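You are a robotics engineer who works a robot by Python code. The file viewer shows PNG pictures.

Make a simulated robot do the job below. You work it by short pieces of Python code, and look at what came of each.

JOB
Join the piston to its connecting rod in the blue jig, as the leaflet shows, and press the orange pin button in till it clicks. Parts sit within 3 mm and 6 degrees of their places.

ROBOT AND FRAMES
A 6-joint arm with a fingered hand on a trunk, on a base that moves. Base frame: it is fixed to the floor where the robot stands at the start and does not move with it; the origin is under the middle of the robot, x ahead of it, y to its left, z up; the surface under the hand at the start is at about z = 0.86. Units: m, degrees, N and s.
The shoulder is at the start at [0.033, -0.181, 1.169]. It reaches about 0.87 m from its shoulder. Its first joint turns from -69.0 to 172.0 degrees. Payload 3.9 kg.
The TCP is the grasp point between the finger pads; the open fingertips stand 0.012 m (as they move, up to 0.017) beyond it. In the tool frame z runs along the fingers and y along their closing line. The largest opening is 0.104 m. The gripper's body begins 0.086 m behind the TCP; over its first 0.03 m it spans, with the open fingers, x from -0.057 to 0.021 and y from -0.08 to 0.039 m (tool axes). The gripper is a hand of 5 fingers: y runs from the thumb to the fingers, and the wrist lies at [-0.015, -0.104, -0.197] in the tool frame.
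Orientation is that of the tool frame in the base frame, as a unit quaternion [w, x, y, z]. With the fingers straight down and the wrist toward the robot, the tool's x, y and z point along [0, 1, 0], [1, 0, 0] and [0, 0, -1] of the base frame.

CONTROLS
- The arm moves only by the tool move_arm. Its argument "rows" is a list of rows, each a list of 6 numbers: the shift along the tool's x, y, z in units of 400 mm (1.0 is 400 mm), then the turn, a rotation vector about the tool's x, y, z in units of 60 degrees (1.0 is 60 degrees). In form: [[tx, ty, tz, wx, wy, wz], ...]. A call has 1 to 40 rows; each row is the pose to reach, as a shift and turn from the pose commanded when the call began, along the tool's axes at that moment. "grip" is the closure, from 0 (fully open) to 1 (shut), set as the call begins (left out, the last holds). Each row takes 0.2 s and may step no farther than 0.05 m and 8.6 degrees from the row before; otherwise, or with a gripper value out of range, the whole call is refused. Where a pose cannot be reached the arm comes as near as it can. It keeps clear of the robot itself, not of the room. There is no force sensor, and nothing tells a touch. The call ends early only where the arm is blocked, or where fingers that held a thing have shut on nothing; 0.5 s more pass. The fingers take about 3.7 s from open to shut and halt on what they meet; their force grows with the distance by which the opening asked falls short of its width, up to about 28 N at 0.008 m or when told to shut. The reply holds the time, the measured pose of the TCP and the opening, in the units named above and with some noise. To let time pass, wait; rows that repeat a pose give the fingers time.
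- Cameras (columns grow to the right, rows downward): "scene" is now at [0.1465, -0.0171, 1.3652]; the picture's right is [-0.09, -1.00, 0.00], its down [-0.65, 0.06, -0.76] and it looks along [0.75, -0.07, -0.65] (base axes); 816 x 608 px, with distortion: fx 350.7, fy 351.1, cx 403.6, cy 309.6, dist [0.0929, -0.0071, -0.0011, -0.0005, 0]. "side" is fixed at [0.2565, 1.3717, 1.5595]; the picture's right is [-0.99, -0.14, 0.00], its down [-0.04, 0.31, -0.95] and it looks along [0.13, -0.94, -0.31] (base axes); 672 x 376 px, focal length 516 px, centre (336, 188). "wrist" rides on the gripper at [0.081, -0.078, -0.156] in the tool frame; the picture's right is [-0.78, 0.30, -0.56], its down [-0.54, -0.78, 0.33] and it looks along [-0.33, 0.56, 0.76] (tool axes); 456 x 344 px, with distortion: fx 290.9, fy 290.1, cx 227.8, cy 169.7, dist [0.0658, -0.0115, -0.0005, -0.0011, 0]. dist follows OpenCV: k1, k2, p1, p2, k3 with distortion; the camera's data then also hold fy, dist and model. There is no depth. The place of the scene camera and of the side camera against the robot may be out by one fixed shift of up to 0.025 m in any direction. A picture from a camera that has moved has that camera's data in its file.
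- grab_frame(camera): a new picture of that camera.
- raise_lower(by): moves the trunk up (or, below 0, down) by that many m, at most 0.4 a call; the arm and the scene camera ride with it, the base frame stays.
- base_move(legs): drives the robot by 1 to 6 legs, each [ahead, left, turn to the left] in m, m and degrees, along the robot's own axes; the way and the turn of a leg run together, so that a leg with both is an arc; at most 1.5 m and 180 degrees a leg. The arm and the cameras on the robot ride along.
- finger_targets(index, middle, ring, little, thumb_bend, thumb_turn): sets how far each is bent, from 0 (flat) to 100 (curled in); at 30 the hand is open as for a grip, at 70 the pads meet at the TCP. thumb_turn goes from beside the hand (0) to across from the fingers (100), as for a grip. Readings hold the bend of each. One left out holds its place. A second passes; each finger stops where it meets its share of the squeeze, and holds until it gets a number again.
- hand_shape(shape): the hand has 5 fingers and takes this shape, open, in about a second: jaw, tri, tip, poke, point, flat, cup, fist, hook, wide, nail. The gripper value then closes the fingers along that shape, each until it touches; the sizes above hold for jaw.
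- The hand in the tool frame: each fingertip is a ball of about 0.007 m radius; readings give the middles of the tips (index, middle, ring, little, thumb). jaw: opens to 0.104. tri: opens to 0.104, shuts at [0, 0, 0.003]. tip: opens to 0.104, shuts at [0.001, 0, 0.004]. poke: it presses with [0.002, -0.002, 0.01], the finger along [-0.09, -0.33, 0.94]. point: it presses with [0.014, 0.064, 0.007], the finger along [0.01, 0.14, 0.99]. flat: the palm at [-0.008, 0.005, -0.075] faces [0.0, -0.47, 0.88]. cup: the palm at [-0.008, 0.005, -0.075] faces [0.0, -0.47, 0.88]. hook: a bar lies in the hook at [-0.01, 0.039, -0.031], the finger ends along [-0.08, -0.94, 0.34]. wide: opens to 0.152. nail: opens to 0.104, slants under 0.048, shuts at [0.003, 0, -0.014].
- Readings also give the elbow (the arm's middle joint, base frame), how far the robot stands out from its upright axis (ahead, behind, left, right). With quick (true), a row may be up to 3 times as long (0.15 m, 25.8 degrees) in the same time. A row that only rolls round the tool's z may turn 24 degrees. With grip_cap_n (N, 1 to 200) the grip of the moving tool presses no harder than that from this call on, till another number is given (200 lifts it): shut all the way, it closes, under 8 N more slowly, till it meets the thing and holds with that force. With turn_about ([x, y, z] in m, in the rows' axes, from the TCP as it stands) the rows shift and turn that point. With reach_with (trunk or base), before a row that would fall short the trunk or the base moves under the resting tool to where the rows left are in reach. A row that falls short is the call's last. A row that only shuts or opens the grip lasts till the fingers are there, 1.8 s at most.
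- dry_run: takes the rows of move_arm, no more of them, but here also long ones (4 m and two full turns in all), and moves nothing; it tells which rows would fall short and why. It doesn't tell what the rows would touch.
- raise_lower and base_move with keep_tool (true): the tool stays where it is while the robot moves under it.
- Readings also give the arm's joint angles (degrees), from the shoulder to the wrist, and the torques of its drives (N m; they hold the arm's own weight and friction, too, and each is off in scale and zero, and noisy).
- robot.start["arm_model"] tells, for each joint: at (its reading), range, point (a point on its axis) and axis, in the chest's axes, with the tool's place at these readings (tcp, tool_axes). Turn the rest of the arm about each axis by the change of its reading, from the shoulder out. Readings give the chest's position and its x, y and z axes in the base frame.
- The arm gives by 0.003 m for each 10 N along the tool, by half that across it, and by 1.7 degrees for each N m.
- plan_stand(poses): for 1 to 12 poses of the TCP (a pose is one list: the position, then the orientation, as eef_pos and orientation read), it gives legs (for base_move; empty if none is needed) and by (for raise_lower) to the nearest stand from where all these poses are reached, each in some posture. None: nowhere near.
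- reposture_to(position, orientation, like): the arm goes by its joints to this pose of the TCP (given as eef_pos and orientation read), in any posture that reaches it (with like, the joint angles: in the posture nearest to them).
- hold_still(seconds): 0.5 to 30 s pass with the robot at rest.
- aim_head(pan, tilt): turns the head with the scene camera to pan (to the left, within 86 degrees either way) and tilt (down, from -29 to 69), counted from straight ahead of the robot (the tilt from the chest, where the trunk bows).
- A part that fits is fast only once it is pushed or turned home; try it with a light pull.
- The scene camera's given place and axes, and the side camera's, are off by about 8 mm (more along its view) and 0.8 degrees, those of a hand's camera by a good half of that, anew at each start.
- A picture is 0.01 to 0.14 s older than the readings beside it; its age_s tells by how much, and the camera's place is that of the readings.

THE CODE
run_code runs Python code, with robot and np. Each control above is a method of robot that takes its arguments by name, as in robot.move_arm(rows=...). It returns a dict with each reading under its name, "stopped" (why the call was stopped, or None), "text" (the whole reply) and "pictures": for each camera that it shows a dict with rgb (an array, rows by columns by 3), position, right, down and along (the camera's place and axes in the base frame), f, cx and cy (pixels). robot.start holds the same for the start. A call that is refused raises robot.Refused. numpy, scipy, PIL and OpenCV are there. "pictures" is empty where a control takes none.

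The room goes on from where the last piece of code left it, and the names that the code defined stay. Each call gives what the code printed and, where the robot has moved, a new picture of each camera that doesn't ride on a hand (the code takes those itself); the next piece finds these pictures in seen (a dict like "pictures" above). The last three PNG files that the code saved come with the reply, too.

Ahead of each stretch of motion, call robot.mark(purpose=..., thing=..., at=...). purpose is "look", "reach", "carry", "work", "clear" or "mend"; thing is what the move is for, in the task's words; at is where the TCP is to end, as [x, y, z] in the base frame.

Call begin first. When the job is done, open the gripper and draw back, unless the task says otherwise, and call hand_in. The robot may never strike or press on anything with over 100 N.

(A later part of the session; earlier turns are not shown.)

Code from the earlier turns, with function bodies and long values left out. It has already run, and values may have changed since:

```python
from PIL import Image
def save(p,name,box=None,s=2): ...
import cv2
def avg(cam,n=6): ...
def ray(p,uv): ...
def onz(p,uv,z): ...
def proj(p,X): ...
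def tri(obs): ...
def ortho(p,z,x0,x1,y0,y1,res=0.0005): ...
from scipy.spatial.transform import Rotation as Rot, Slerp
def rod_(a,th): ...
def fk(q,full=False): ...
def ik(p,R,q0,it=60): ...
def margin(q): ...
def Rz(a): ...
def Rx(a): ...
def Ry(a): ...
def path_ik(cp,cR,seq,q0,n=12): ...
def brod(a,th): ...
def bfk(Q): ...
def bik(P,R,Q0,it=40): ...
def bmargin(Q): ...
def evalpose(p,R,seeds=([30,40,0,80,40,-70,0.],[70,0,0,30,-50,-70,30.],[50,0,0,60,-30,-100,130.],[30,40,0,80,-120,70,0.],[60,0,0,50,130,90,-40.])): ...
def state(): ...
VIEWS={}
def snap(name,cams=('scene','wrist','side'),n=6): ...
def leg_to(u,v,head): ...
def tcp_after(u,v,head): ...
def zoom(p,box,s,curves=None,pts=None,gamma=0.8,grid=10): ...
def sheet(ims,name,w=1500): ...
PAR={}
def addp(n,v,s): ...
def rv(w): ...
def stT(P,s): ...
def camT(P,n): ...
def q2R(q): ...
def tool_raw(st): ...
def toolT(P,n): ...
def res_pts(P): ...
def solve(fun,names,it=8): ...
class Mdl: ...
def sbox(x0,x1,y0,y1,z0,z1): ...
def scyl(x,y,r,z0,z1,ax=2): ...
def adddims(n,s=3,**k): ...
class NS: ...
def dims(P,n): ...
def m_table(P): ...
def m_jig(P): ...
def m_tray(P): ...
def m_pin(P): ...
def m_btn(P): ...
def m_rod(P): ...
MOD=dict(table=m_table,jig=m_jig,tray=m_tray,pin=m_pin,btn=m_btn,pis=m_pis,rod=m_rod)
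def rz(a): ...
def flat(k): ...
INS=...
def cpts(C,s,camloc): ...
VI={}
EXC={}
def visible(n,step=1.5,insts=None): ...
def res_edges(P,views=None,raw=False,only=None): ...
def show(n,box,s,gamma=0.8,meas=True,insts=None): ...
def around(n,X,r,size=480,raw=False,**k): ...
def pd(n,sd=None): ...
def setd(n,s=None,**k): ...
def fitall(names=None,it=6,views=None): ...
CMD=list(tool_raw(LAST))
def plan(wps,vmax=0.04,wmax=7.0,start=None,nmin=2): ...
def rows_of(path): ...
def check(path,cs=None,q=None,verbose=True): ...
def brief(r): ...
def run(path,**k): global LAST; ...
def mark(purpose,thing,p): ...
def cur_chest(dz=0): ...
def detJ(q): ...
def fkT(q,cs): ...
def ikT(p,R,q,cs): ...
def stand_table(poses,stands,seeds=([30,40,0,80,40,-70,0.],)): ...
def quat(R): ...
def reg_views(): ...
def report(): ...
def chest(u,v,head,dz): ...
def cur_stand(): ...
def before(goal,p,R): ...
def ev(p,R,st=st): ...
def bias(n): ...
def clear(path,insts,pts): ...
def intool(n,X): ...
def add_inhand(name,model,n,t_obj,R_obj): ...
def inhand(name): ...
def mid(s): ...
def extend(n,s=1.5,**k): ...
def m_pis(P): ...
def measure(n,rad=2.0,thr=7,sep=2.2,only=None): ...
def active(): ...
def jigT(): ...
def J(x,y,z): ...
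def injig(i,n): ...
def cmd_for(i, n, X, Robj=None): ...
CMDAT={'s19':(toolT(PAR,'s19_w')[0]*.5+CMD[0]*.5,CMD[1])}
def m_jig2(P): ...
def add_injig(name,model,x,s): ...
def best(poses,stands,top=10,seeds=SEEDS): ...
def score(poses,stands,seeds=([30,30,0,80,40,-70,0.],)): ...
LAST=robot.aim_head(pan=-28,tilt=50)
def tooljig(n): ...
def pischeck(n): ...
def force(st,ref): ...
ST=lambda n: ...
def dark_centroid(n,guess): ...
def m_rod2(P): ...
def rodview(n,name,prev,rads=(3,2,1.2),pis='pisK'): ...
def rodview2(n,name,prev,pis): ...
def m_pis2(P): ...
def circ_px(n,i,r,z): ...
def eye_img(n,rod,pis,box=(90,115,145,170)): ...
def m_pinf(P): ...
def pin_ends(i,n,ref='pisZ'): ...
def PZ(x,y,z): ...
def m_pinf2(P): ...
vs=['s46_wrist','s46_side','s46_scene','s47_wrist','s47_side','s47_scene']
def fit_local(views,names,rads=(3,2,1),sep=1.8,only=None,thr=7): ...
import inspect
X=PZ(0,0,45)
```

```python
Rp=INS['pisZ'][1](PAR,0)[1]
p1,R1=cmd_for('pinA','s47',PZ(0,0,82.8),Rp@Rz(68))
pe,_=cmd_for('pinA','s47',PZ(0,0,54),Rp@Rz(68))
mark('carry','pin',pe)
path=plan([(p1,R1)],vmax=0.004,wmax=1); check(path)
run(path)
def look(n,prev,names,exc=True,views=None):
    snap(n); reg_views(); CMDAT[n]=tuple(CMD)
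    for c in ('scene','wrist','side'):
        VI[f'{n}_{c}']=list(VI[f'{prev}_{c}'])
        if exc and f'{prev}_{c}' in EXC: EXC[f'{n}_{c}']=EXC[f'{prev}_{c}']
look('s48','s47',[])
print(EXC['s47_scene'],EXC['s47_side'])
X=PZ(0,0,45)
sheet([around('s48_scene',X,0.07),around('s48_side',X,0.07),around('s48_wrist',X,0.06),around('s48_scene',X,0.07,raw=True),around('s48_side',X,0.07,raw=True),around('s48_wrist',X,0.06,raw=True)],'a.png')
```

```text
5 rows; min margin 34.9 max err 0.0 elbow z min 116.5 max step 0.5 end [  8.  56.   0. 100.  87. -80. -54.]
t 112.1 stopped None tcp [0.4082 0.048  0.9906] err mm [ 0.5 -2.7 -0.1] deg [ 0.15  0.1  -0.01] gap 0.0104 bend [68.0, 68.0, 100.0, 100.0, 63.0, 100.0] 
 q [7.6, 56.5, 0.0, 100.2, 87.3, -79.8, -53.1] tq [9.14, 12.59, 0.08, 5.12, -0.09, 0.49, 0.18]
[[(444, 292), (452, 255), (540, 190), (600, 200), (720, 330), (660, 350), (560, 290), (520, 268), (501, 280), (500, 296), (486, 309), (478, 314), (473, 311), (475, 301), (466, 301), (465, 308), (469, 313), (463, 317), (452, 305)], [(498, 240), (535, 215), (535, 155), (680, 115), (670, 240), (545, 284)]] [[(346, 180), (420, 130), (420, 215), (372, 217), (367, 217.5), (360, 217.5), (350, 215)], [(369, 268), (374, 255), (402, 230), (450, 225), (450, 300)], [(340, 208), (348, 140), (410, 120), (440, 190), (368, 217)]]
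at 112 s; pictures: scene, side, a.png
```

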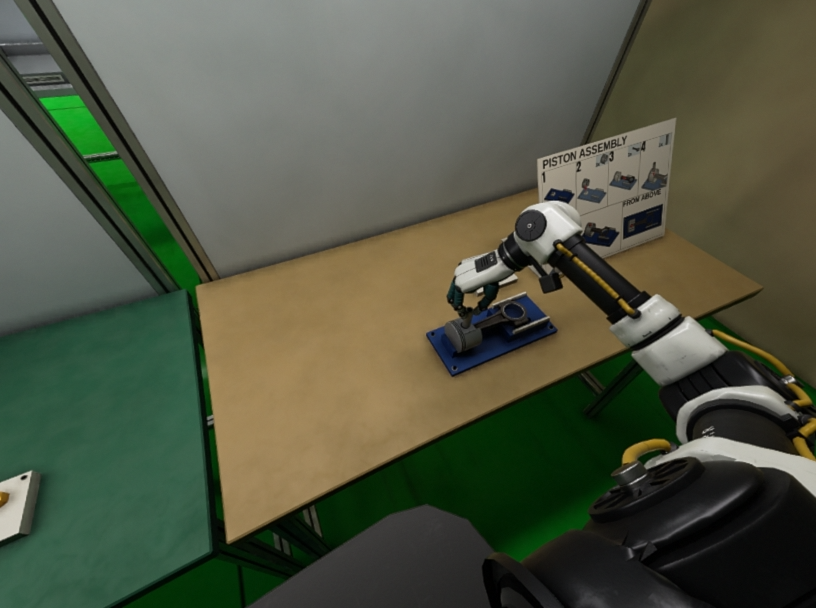

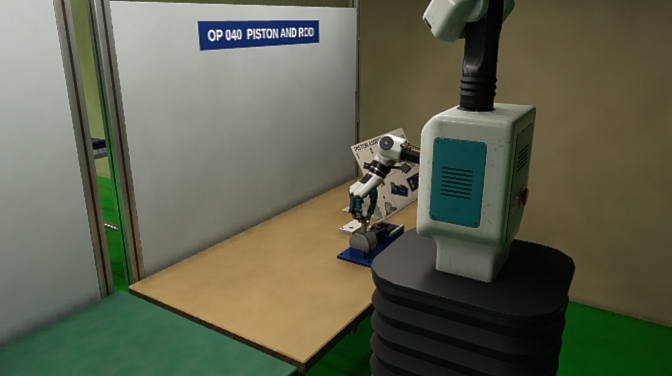

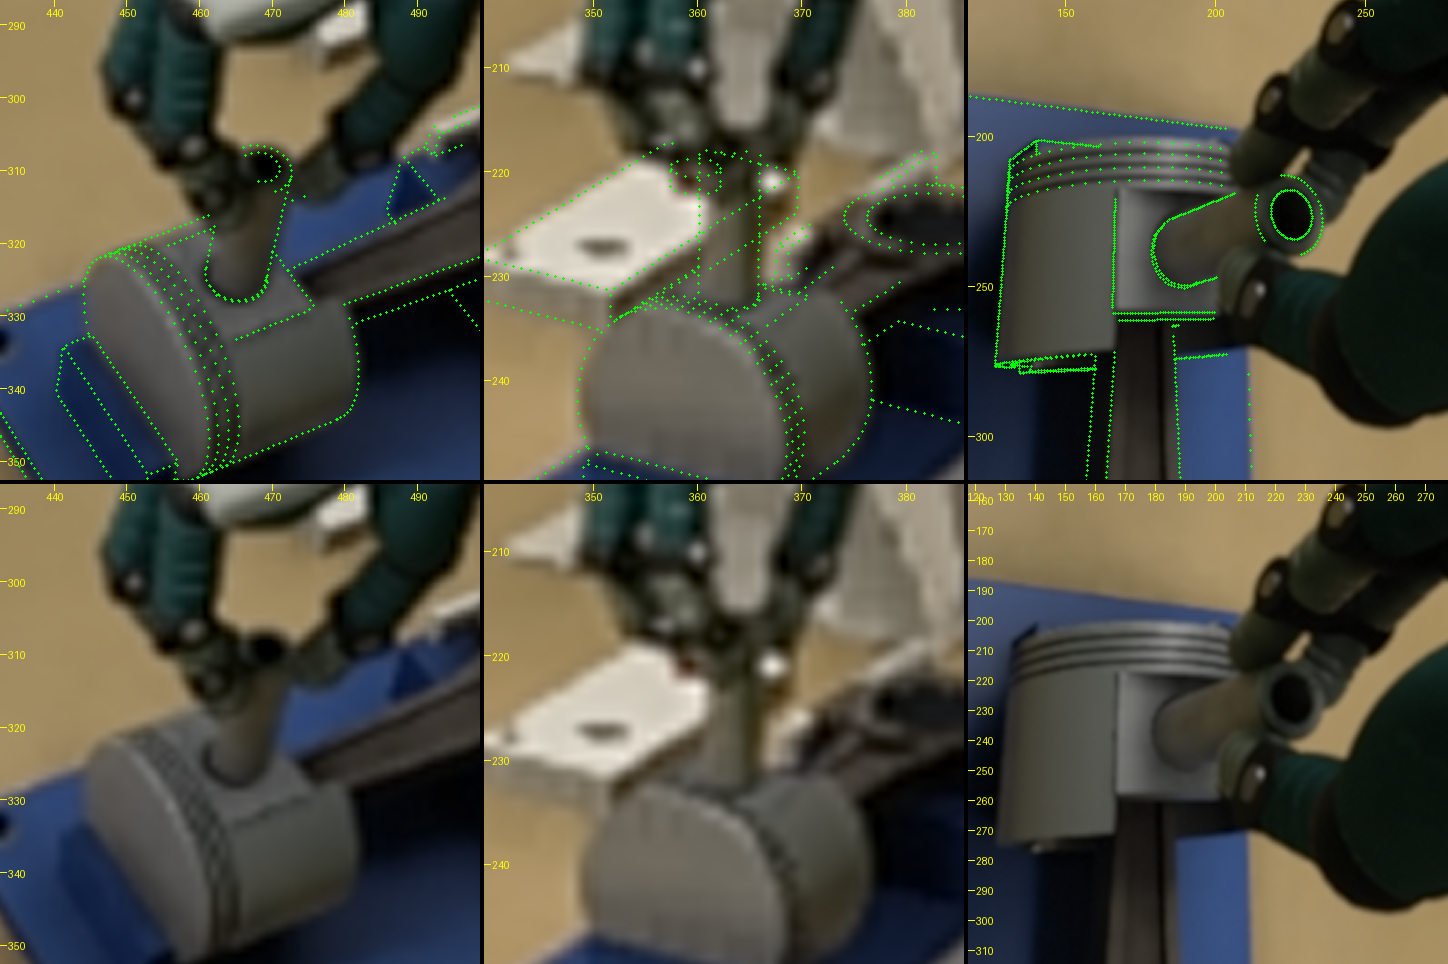

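```python
def shiftexc(n,prev,idx={'scene':[0],'side':[0,2]}):
    for c in ('scene','side'):
        cam=camT(PAR,f'{n}_{c}'); d=proj(cam,toolT(PAR,n+'_w')[0])[0]-proj(cam,toolT(PAR,prev+'_w')[0])[0]
        EXC[f'{n}_{c}']=[[(x+d[0],y+d[1]) for x,y in poly] if i in idx[c] else poly for i,poly in enumerate(EXC[f'{prev}_{c}'])]
shiftexc('s48','s47')
print(pin_ends('pinA','s48'))
fit_local(['s48_wrist','s48_scene','s48_side','s47_wrist','s47_scene','s47_side'],['v_s48_wrist','v_s48_scene','v_s47_wrist','h_pinA'],(2,1.5,1))
print(pin_ends('pinA','s47')); print(pin_ends('pinA','s48'))
print(toolT(PAR,'s47_w')[0]-CMDAT['s47'][0],toolT(PAR,'s48_w')[0]-CMDAT['s48'][0])
X=PZ(0,0,32)
sheet([around('s48_scene',X,0.035),around('s48_side',X,0.035),around('s48_wrist',X,0.035),around('s48_scene',X,0.035,raw=True),around('s48_side',X,0.035,raw=True),around('s48_wrist',X,0.035,raw=True)],'a.png')
```

```text
('top', array([ 0.47,  0.73, 80.94]), 'bottom', array([ 0.22,  0.54, 29.62]), 'lean', array([0.29, 0.22]))
n 2654 med 0.11
v_s48_wrist [-0.0005  0.0007 -0.0011 -0.0203  0.1259 -0.0467] [0.0002 0.0002 0.0003 0.0409 0.0427 0.0572]
v_s48_scene [-0.0001 -0.0001  0.      0.008   0.032   0.0195] [0.0005 0.0005 0.0003 0.0322 0.034  0.0295]
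v_s47_wrist [-0.0002  0.0011 -0.0003 -0.0229 -0.0018  0.0703] [0.0002 0.0002 0.0003 0.0398 0.0433 0.0577]
h_pinA [-0.0004 -0.0005 -0.0029  1.1476  2.0112 -0.    ] [0.0002 0.0002 0.0004 0.2982 0.2909 0.01  ]
('top', array([-0.4 , -0.88, 93.38]), 'bottom', array([-1.93, -0.6 , 42.08]), 'lean', array([ 1.71, -0.31]))
('top', array([ 0.12, -0.26, 81.64]), 'bottom', array([-1.21, -0.49, 30.33]), 'lean', array([1.48, 0.26]))
[ 0.001  -0.001   0.0002] [ 0.0009 -0.0014 -0.001 ]
at 112 s; pictures: a.png
```

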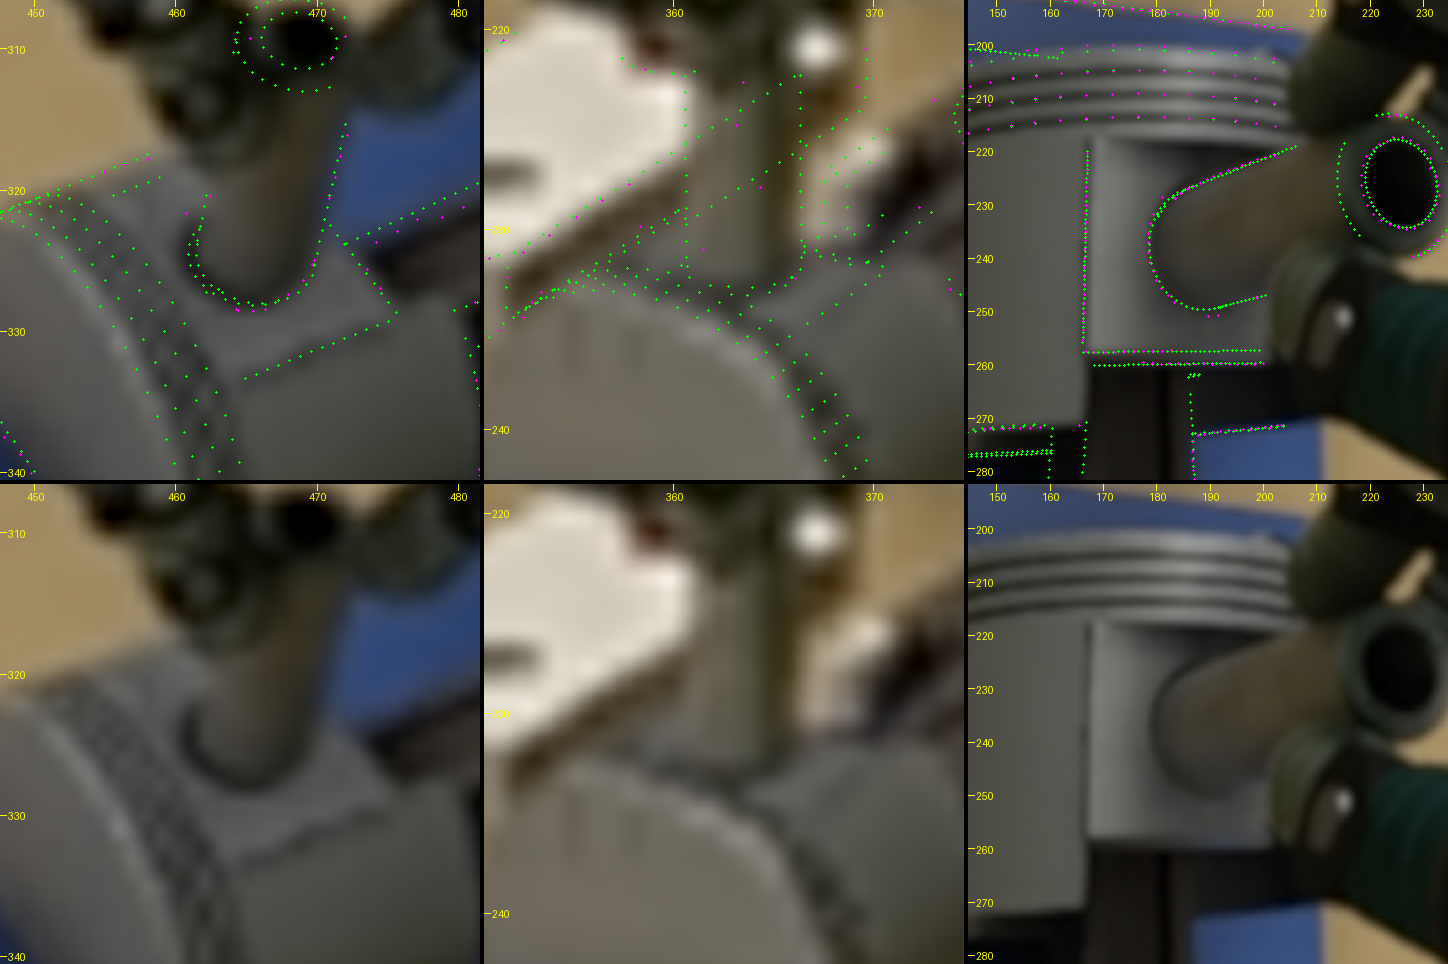

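```python
vs=[v for v in VI if 'pinA' in VI[v] and not v.startswith('s48')]; print(vs)
fit_local(vs,['v_s47_wrist','h_pinA'],(2,1.5,1,1))
print(pin_ends('pinA','s47')); print(pin_ends('pinA','s48'))
def enh(n,X,r,size=480,lo=None,hi=None):
    c=camT(PAR,n); uv=proj(c,X)[0]; h=int(np.ceil(r/((np.array(X)-c['position'])@c['along'])*c['f']))
    x0,y0=int(uv[0])-h,int(uv[1])-h
    a=VIEWS[n]['flt'][max(y0,0):y0+2*h,max(x0,0):x0+2*h]; lo=np.percentile(a,1) if lo is None else lo; hi=np.percentile(a,97) if hi is None else hi
    a=cv2.resize(a,None,fx=size/(2*h),fy=size/(2*h),interpolation=cv2.INTER_CUBIC)
    return Image.fromarray(np.clip((a-lo)/(hi-lo)*255,0,255).astype(np.uint8))
X=PZ(0,0,30)
sheet([enh('s48_scene',X,0.02),enh('s48_side',X,0.02),enh('s48_wrist',X,0.016)],'a.png')
```

```text
['s46_wrist', 's46_side', 's46_scene', 's47_wrist', 's47_scene', 's47_side']
n 2416 med 0.11
v_s47_wrist [-0.0001  0.0011 -0.0004 -0.0265 -0.0028  0.071 ] [0.0002 0.0002 0.0003 0.0399 0.0429 0.0575]
h_pinA [-0.0003 -0.0007 -0.0028  0.5793  0.8025  0.    ] [0.0002 0.0002 0.0004 0.245  0.2754 0.01  ]
('top', array([-0.59, -1.  , 93.32]), 'bottom', array([-0.93, -0.72, 42.  ]), 'lean', array([ 0.38, -0.31]))
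('top', array([-0.05, -0.37, 81.53]), 'bottom', array([-0.18, -0.59, 30.2 ]), 'lean', array([0.15, 0.25]))
at 112 s; pictures: a.png
```

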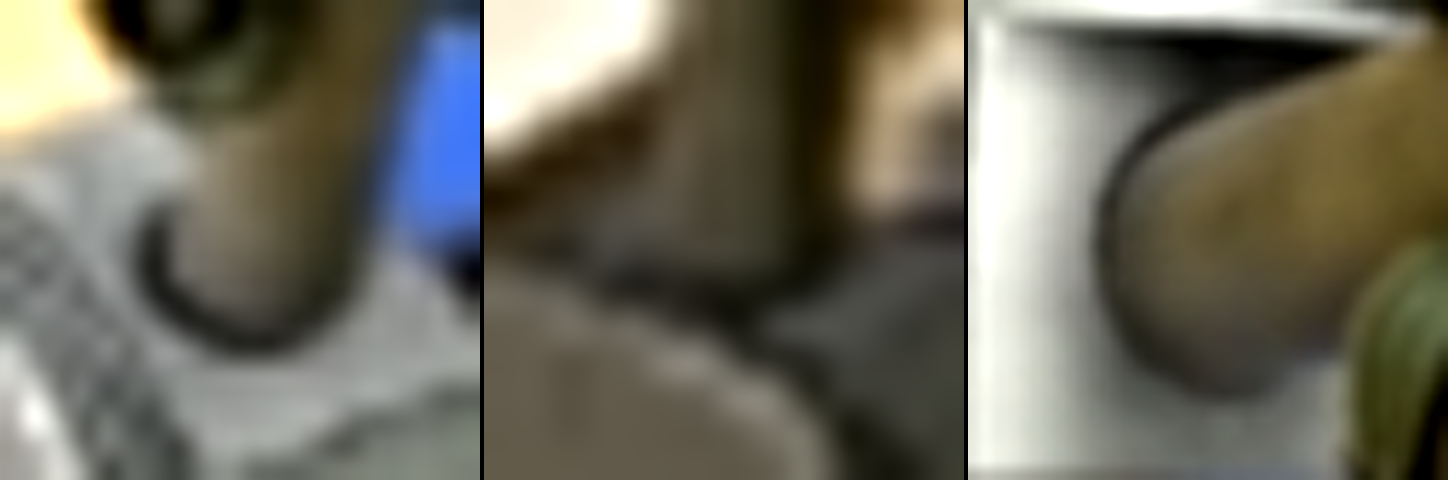

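```python
p0,R0=CMD
path=plan([(p0+[0.0001,0.0009,-0.001],R0),(p0+[0.0001,0.001,-0.009],R0)],vmax=0.003,wmax=1); check(path)
run(path)
look('s49','s48',[]); shiftexc('s49','s48')
print(force(ST('s49'),ST('s48')))
VI['s49_wrist'].remove('pinA')
fit_local(['s49_wrist'],['v_s49_wrist'],(2,1.5,1))
VI['s49_wrist'].append('pinA')
print(pin_ends('pinA','s49'))
X=PZ(0,0,45)
sheet([around('s49_scene',X,0.05),around('s49_side',X,0.05),around('s49_wrist',X,0.045),around('s49_scene',X,0.05,raw=True),around('s49_side',X,0.05,raw=True),around('s49_wrist',X,0.045,raw=True)],'a.png')
```

```text
6 rows; min margin 35.1 max err 0.01 elbow z min 115.9 max step 0.3 end [  8.  55.   0.  99.  86. -80. -54.]
t 113.8 stopped None tcp [0.4078 0.0499 0.9796] err mm [-0.  -1.8 -2.1] deg [ 0.15  0.1  -0.01] gap 0.0104 bend [68.0, 68.0, 100.0, 100.0, 63.0, 100.0] 
 q [7.4, 55.2, 0.0, 99.6, 86.2, -79.8, -53.9] tq [9.07, 13.06, 0.16, 5.34, -0.11, 0.31, 0.21]
(array([ 1.1,  0.4, -1.2]), array([0.8, 0.8, 1.7]))
n 386 med 0.12
v_s49_wrist [-0.0002  0.0003 -0.0008 -0.0193  0.147  -0.098 ] [0.0002 0.0002 0.0003 0.0421 0.0412 0.0572]
('top', array([-0.28,  0.5 , 72.6 ]), 'bottom', array([-0.42,  0.25, 21.28]), 'lean', array([0.16, 0.28]))
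at 114 s; pictures: scene, side, a.png
```

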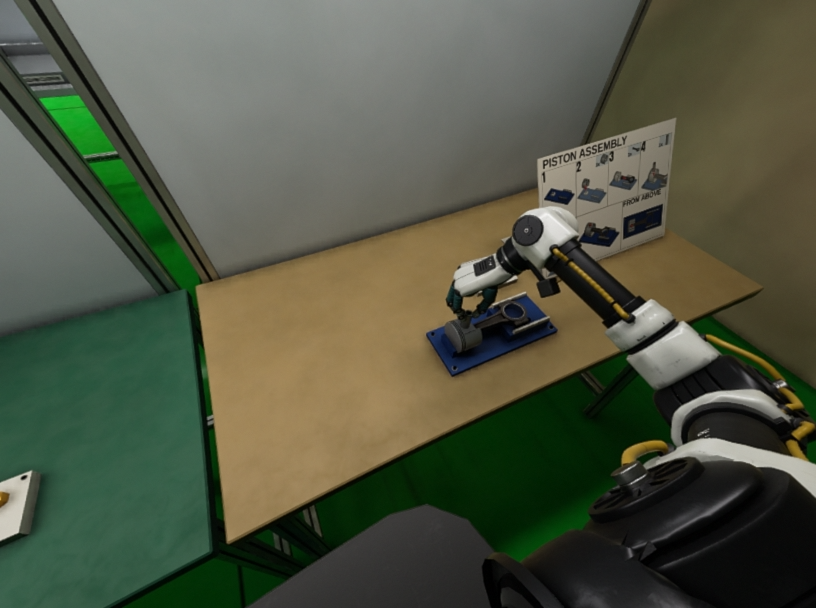

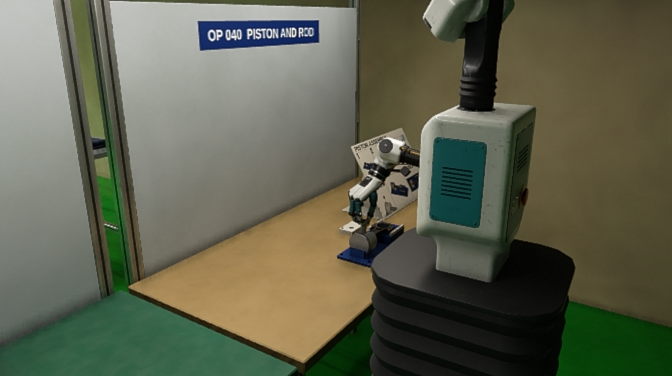

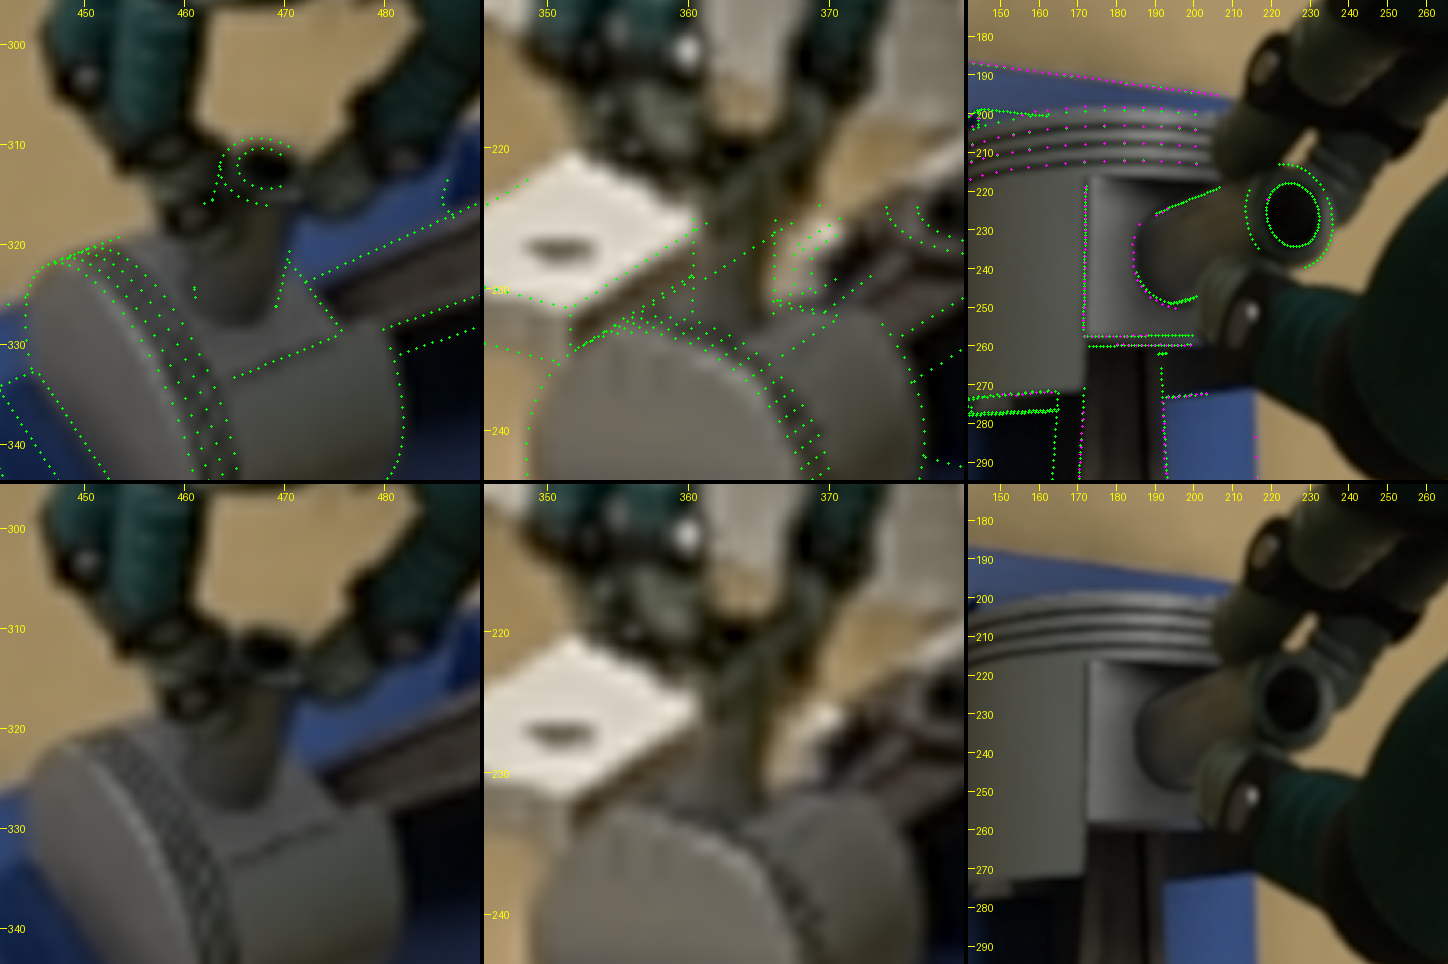

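```python
p0,R0=CMD
path=plan([(p0+[0.0004,-0.0002,-0.019],R0)],vmax=0.0035,wmax=1); check(path)
run(path)
look('s50','s49',[]); shiftexc('s50','s49')
print(force(ST('s50'),ST('s49')))
VI['s50_wrist'].remove('pinA')
fit_local(['s50_wrist'],['v_s50_wrist'],(2,1.5,1))
VI['s50_wrist'].append('pinA')
print(pin_ends('pinA','s50'))
X=PZ(0,0,40)
sheet([around('s50_scene',X,0.05),around('s50_side',X,0.05),around('s50_wrist',X,0.045),around('s50_scene',X,0.05,raw=True),around('s50_side',X,0.05,raw=True),around('s50_wrist',X,0.045,raw=True)],'a.png')
```

```text
8 rows; min margin 35.0 max err 0.0 elbow z min 114.7 max step 0.4 end [  8.  52.   0.  97.  84. -80. -57.]
t 115.7 stopped None tcp [0.4078 0.0512 0.9631] err mm [-0.3 -0.3  0.4] deg [ 0.15  0.1  -0.01] gap 0.0087 bend [69.0, 68.0, 100.0, 100.0, 64.0, 100.0] 
 q [7.3, 52.5, 0.0, 97.7, 83.9, -80.0, -55.8] tq [8.75, 12.02, 0.42, 4.81, -0.05, 0.14, 0.22]
(array([ 0.2, -0.6,  2.1]), array([0.8, 0.8, 1.6]))
n 358 med 0.14
v_s50_wrist [-0.0011  0.0006 -0.0018 -0.0034  0.0463 -0.0305] [0.0002 0.0002 0.0003 0.0456 0.0395 0.0571]
('top', array([ 0.47,  1.14, 54.17]), 'bottom', array([0.31, 0.88, 2.84]), 'lean', array([0.18, 0.29]))
at 116 s; pictures: scene, side, a.png
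```

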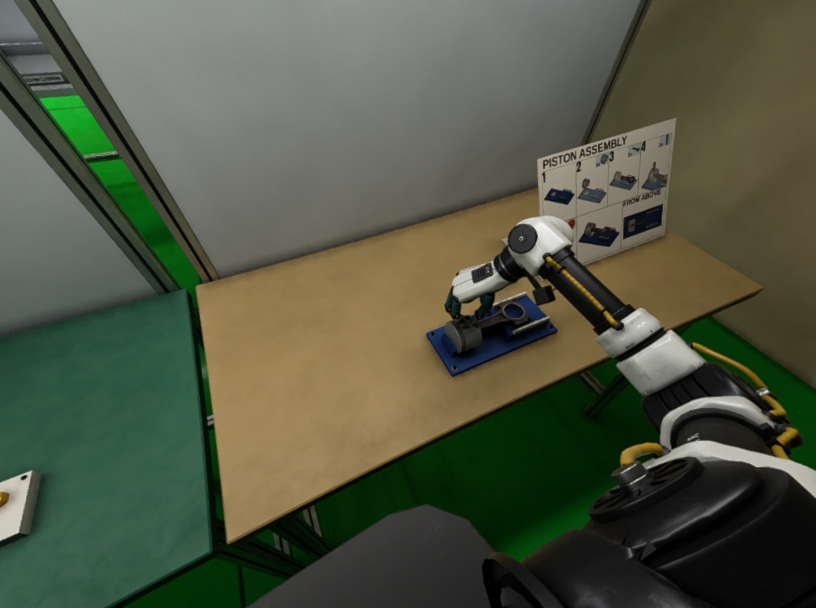

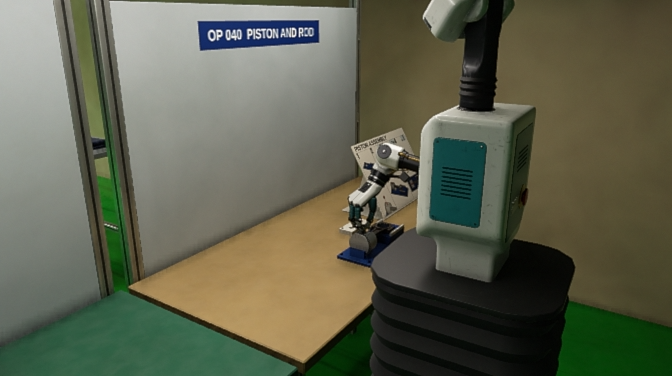

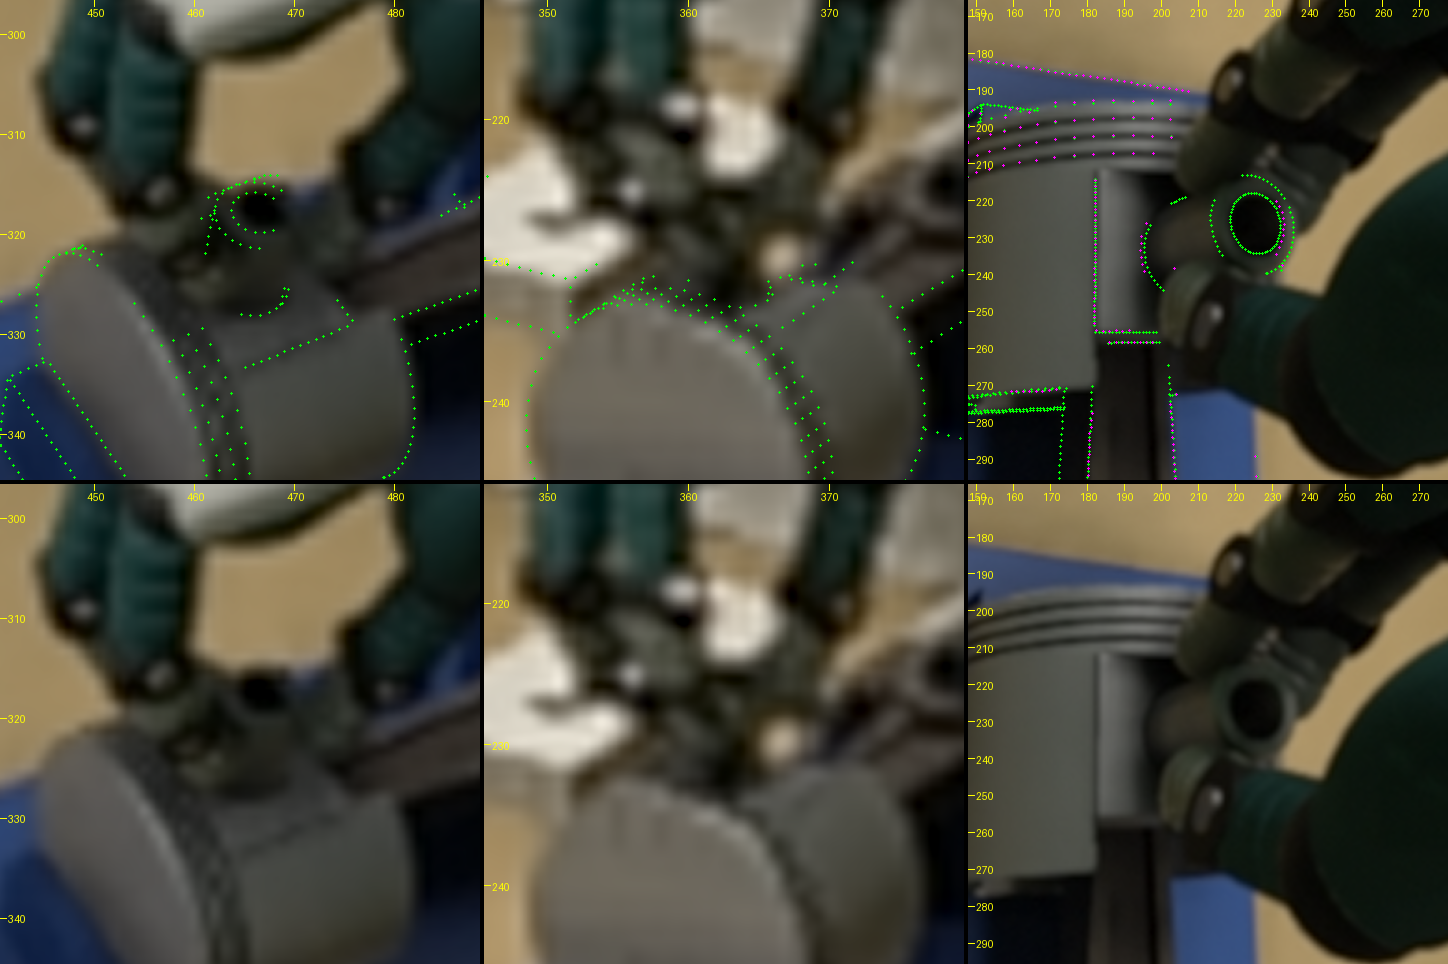

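```python
p0,R0=CMD
mark('clear','pin',p0+[0,0,0.002])
path=[(p0+[0,-0.0005,0],R0),(p0+[0,-0.0007,0],R0),(p0+[0,-0.0007,0.0005],R0),(p0+[0,-0.0007,0.0012],R0),(p0+[0,-0.0007,0.002],R0)]
run(path,grip=0.70)
look('s51','s50',[]); shiftexc('s51','s50')
for c in('scene','wrist','side'): VI['s51_'+c].remove('pinA')
X=PZ(0,0,35)
sheet([around('s51_scene',X,0.05,raw=True),around('s51_side',X,0.05,raw=True),around('s51_wrist',X,0.045,raw=True),enh('s51_wrist',PZ(0,0,30),0.025),enh('s51_scene',PZ(0,0,30),0.025)],'a.png')
print(LAST['text'])
```

```text
t 117.9 stopped None tcp [0.4085 0.049  0.9649] err mm [ 0.4 -1.8  0.2] deg [ 0.15 -0.02 -0.01] gap 0.0316 bend [58.0, 58.0, 95.0, 96.0, 58.0, 100.0] 
 q [7.5, 52.7, 0.0, 97.6, 84.1, -80.1, -55.8] tq [9.04, 12.55, 0.08, 4.67, -0.19, 0.2, 0.16]
time_s: 117.9
eef_pos: [0.3914, -0.1269, 0.9649]
orientation: [0.007, 0.42, 0.907, 0.002]
finger_gap: 0.0316
shape: tri
bend: [58.0, 58.0, 95.0, 96.0, 58.0, 100.0]
fingertips: [[0.0085, 0.0228, 0.0044], [-0.008, 0.0232, 0.0041], [-0.0257, -0.0068, -0.055], [-0.0368, -0.0085, -0.0624], [0.0009, -0.0244, 0.0032]]
joint angles: [7.5, 52.7, 0.0, 97.6, 84.1, -80.1, -55.8]
joint torques: [9.04, 12.55, 0.08, 4.67, -0.19, 0.2, 0.16]
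elbow: [0.0469, -0.0428, 1.1482]
joints allow a turn about the tool's z of: [160.0, -40.0]
trunk travel left (down, up): [-0.445, 0.012]
robot x, y, heading: [0.1549, 0.3922, -22.2]
stands out: [0.482, 0.322, 0.291, 0.54]
chest position: [0.1233, 0.4006, 1.3421]
chest axes: [[0.9268, -0.3755, -0.001], [0.3755, 0.9268, 0.0038], [-0.0005, -0.0039, 1.0]]
head pan, tilt: [-28.0, 50.0]
at 118 s; pictures: scene, side, a.png
```

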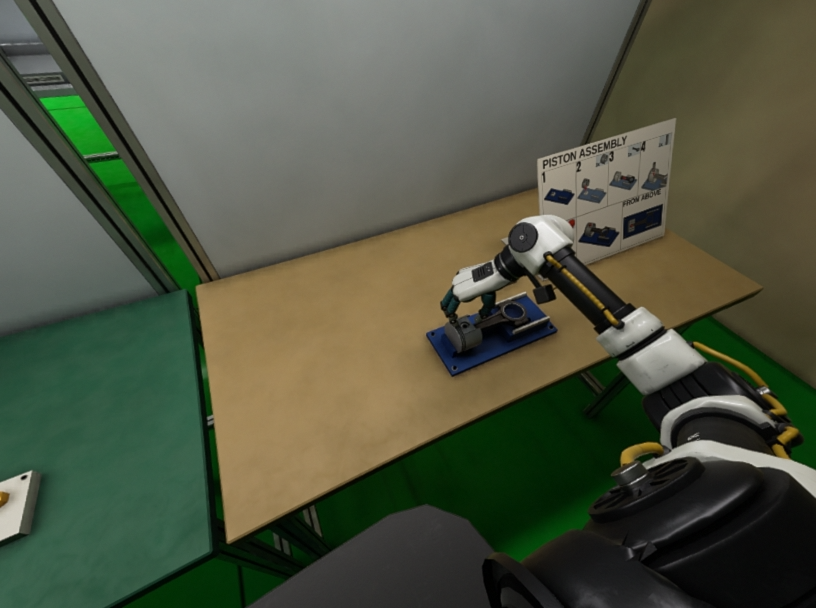

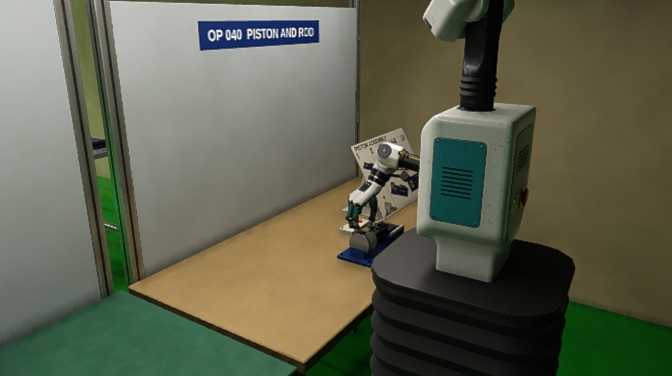

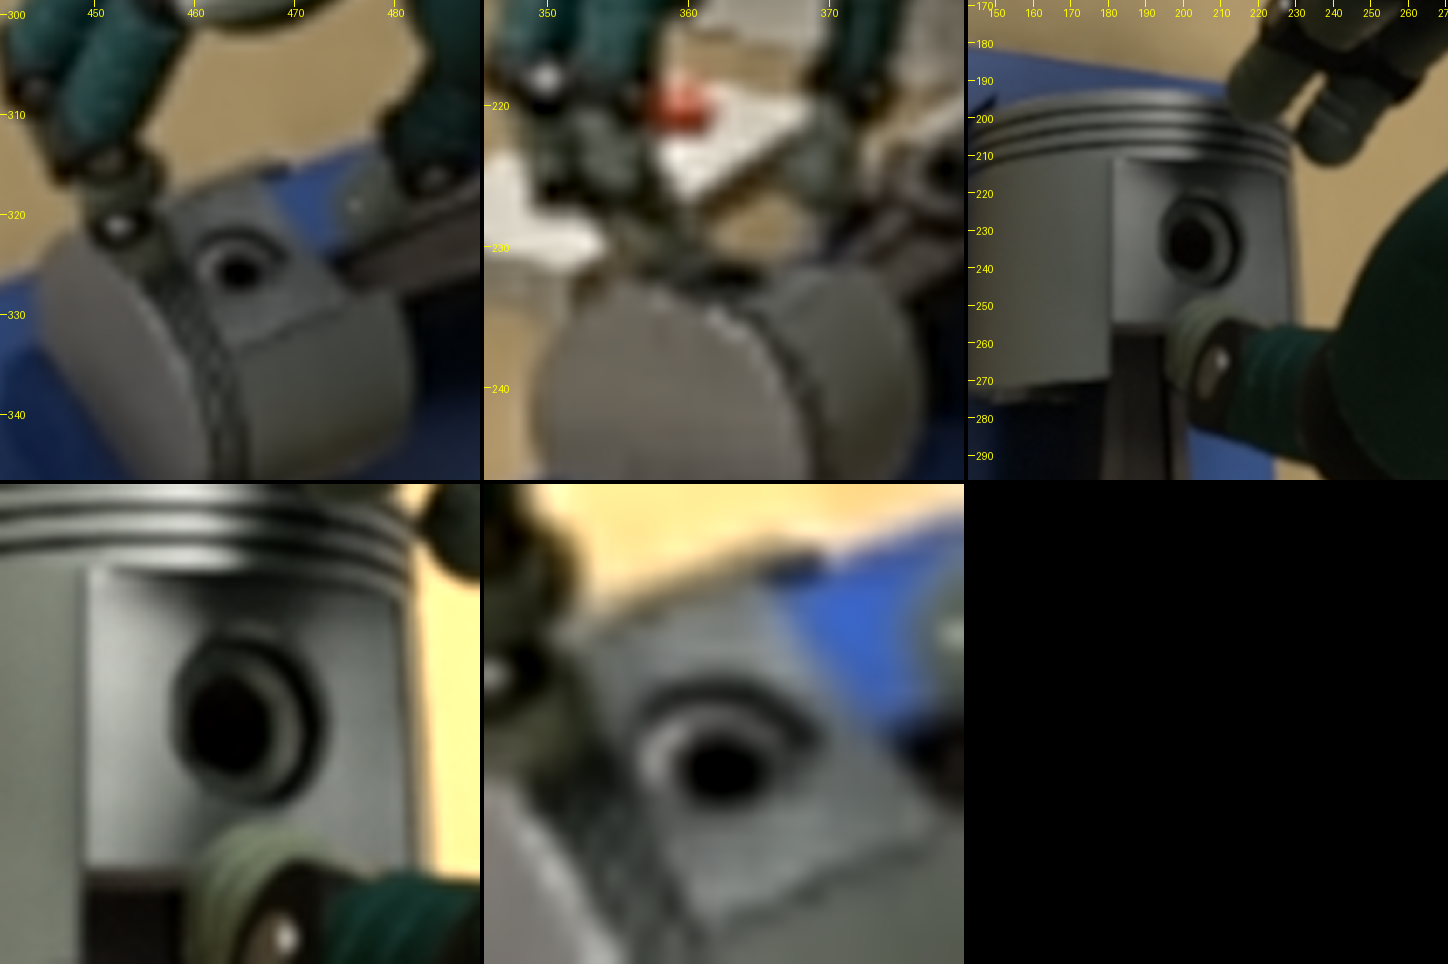

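```python
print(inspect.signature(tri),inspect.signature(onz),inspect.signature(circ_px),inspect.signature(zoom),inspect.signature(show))
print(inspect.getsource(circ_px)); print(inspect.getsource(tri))
EXC['s51_wrist']=[[(205,190),(235,140),(300,110),(456,200),(456,344),(330,344),(235,290),(205,282),(193,268),(195,250),(210,245),(238,250),(250,215),(232,214),(225,203),(210,200)]]
fit_local(['s51_wrist','s51_scene'],['v_s51_wrist','v_s51_scene'],(2,1.5,1))
Pb=PAR['p_btn0'][:3]
L=[]
for n in VIEWS:
    try:
        c=camT(PAR,n)
    except Exception as e: continue
    d=(Pb-c['position'])@c['along']
    if d<=0: continue
    uv=proj(c,Pb)[0]; H,W=VIEWS[n]['rgb'].shape[:2]
    if 10<uv[0]<W-10 and 10<uv[1]<H-10:
        r=Pb-c['position']; L.append((c['f']/d,n,uv.round(0),np.degrees(np.arcsin(-r[2]/np.linalg.norm(r))).round(0)))
L.sort(key=lambda x:-x[0])
for l in L[:14]: print(l)
sheet([around(l[1],Pb,0.025,size=360,raw=True) for l in L[:12]],'a.png')
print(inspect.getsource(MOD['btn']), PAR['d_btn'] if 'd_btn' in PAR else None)
```

```text
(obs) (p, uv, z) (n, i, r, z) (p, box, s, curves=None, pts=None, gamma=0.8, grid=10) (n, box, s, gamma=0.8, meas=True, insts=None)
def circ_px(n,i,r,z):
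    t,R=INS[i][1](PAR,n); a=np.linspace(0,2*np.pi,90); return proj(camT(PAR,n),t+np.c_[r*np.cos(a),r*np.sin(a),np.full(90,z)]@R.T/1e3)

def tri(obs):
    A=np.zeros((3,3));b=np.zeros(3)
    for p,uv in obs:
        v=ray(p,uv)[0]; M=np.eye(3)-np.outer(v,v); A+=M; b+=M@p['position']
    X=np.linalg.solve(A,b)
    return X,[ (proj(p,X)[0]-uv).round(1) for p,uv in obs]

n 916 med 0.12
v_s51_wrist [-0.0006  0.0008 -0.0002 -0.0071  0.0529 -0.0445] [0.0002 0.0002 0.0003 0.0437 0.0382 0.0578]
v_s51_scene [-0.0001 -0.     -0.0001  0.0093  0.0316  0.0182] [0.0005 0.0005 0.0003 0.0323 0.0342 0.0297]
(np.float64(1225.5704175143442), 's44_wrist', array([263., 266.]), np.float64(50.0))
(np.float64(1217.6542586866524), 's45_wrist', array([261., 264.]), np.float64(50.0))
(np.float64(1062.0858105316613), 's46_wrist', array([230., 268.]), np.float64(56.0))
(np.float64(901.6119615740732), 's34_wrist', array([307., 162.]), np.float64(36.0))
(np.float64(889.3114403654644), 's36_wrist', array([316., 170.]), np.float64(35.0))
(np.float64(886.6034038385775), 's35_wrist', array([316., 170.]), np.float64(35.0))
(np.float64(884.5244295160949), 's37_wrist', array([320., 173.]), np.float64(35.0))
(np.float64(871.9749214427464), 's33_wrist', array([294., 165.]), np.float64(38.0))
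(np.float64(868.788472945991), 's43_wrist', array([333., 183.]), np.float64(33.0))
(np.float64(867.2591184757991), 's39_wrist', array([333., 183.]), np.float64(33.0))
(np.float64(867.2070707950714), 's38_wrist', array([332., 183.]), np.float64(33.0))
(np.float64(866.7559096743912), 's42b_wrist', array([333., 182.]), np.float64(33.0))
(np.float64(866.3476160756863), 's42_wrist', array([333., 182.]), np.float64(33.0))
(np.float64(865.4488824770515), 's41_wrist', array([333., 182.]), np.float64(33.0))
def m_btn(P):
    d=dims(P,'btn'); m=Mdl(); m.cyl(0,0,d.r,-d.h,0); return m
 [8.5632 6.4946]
at 118 s; pictures: a.png
```

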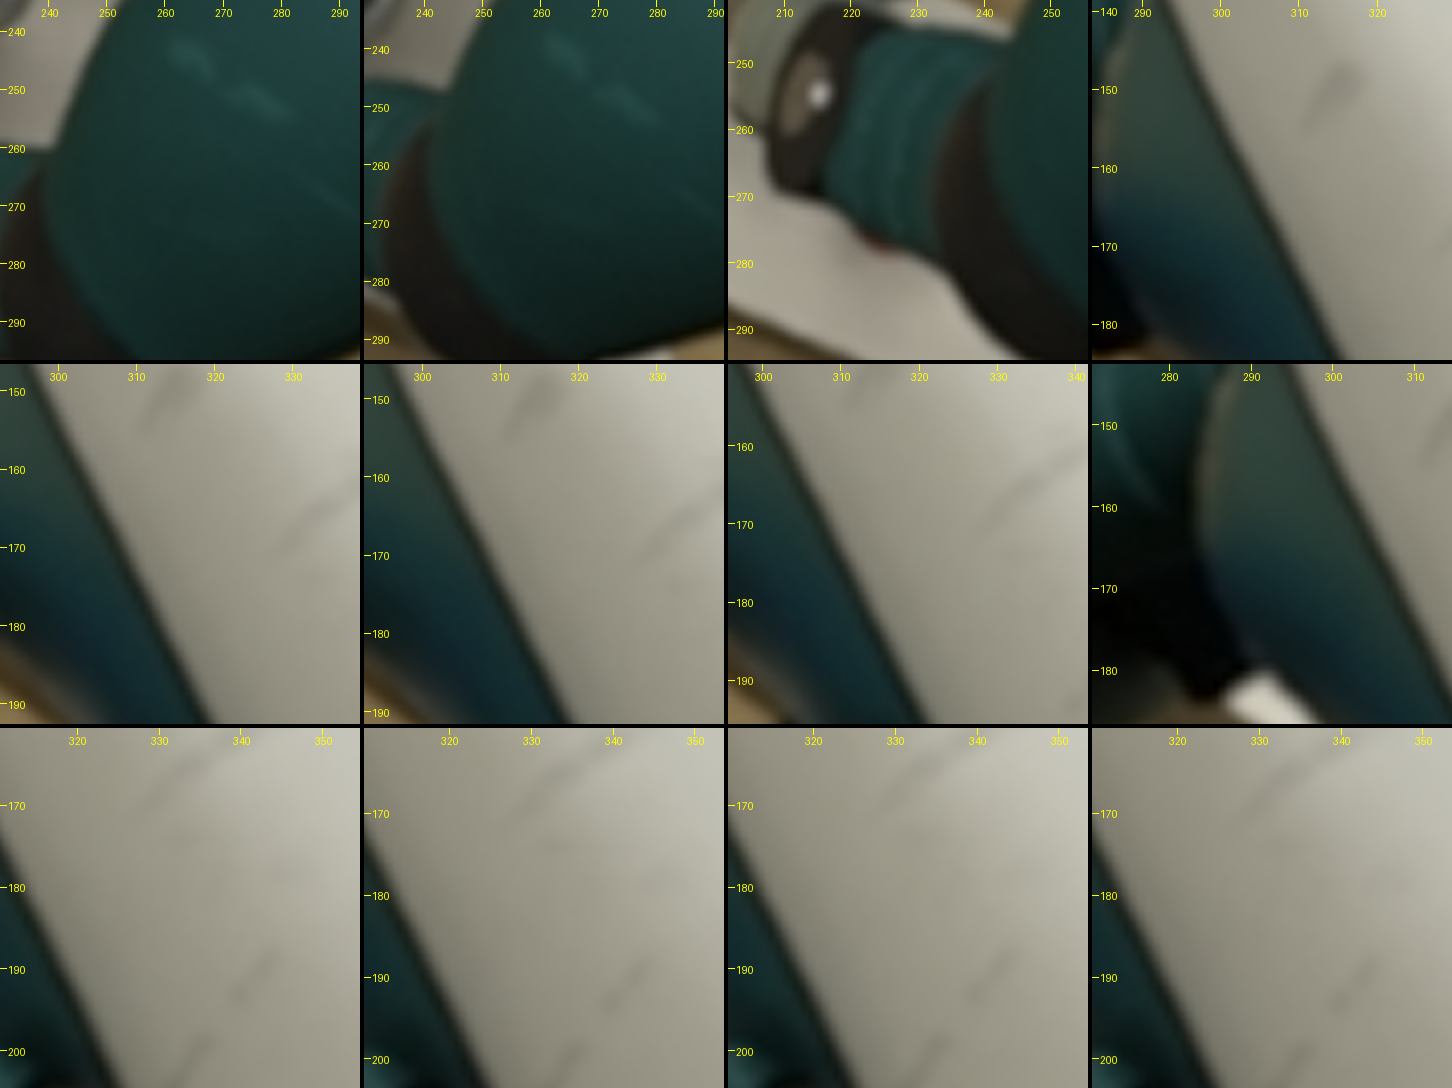

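```python
L2=[]
for l in L:
    a=VIEWS[l[1]]['rgb'][int(l[2][1]),int(l[2][0])].astype(int)
    if a[0]>a[1]*1.5 and a[0]>70: L2.append(l)
print([(int(l[0]),l[1],l[3]) for l in L2])
sel=L2[:6]+[l for l in L2 if 'side' in l[1]][:2]
sheet([around(l[1],Pb,0.022,size=360,raw=True) for l in sel],'a.png')
# leaflet views
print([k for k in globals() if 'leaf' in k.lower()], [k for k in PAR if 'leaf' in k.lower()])
import os; print(sorted(os.listdir('.')))
# pin depth
ims=[]
for n in ('s51_wrist','s51_scene'):
    for z in (24,25.6,27):
        ims.append(around(n,PZ(0,0,28),0.016,raw=True,curves=[circ_px(n,'pisZ',5.3,z),circ_px(n,'pisZ',10,29.8)]))
sheet(ims,'b.png')
```

```text
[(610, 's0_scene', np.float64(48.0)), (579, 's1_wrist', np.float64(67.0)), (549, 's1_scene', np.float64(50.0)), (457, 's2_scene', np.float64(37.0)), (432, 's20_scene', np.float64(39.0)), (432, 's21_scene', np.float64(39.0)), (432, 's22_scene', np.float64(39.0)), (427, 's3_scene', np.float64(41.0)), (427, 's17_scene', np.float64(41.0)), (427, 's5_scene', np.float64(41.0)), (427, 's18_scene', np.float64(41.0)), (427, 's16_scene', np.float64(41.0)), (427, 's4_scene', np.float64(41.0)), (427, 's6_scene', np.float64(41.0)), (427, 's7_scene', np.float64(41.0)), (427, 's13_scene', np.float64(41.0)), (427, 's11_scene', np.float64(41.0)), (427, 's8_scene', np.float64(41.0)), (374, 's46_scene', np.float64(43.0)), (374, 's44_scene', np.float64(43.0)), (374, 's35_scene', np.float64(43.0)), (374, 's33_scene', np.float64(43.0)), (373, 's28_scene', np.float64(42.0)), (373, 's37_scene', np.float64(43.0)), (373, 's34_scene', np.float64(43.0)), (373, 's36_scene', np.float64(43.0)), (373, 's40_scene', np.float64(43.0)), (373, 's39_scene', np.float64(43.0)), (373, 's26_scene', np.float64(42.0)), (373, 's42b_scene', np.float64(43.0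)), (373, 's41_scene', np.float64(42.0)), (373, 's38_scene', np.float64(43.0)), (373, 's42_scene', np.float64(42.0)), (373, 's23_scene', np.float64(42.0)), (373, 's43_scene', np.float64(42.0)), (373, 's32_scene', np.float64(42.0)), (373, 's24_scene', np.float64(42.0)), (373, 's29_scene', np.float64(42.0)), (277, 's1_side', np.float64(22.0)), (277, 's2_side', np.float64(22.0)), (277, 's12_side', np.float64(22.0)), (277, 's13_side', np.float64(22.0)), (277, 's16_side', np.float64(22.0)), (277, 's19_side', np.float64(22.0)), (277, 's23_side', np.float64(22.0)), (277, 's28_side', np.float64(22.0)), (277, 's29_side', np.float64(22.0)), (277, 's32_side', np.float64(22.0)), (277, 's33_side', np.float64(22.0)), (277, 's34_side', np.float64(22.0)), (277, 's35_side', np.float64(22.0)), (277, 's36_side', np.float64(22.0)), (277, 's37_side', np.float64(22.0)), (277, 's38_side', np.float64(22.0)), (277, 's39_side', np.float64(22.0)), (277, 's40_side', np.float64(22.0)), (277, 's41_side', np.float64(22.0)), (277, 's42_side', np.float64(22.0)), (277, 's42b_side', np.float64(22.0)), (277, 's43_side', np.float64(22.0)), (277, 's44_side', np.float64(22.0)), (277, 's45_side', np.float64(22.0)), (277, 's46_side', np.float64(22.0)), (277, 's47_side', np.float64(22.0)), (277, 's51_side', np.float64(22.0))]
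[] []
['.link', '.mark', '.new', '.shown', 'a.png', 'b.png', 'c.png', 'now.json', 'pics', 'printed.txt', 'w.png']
at 118 s; pictures: a.png, b.png
```

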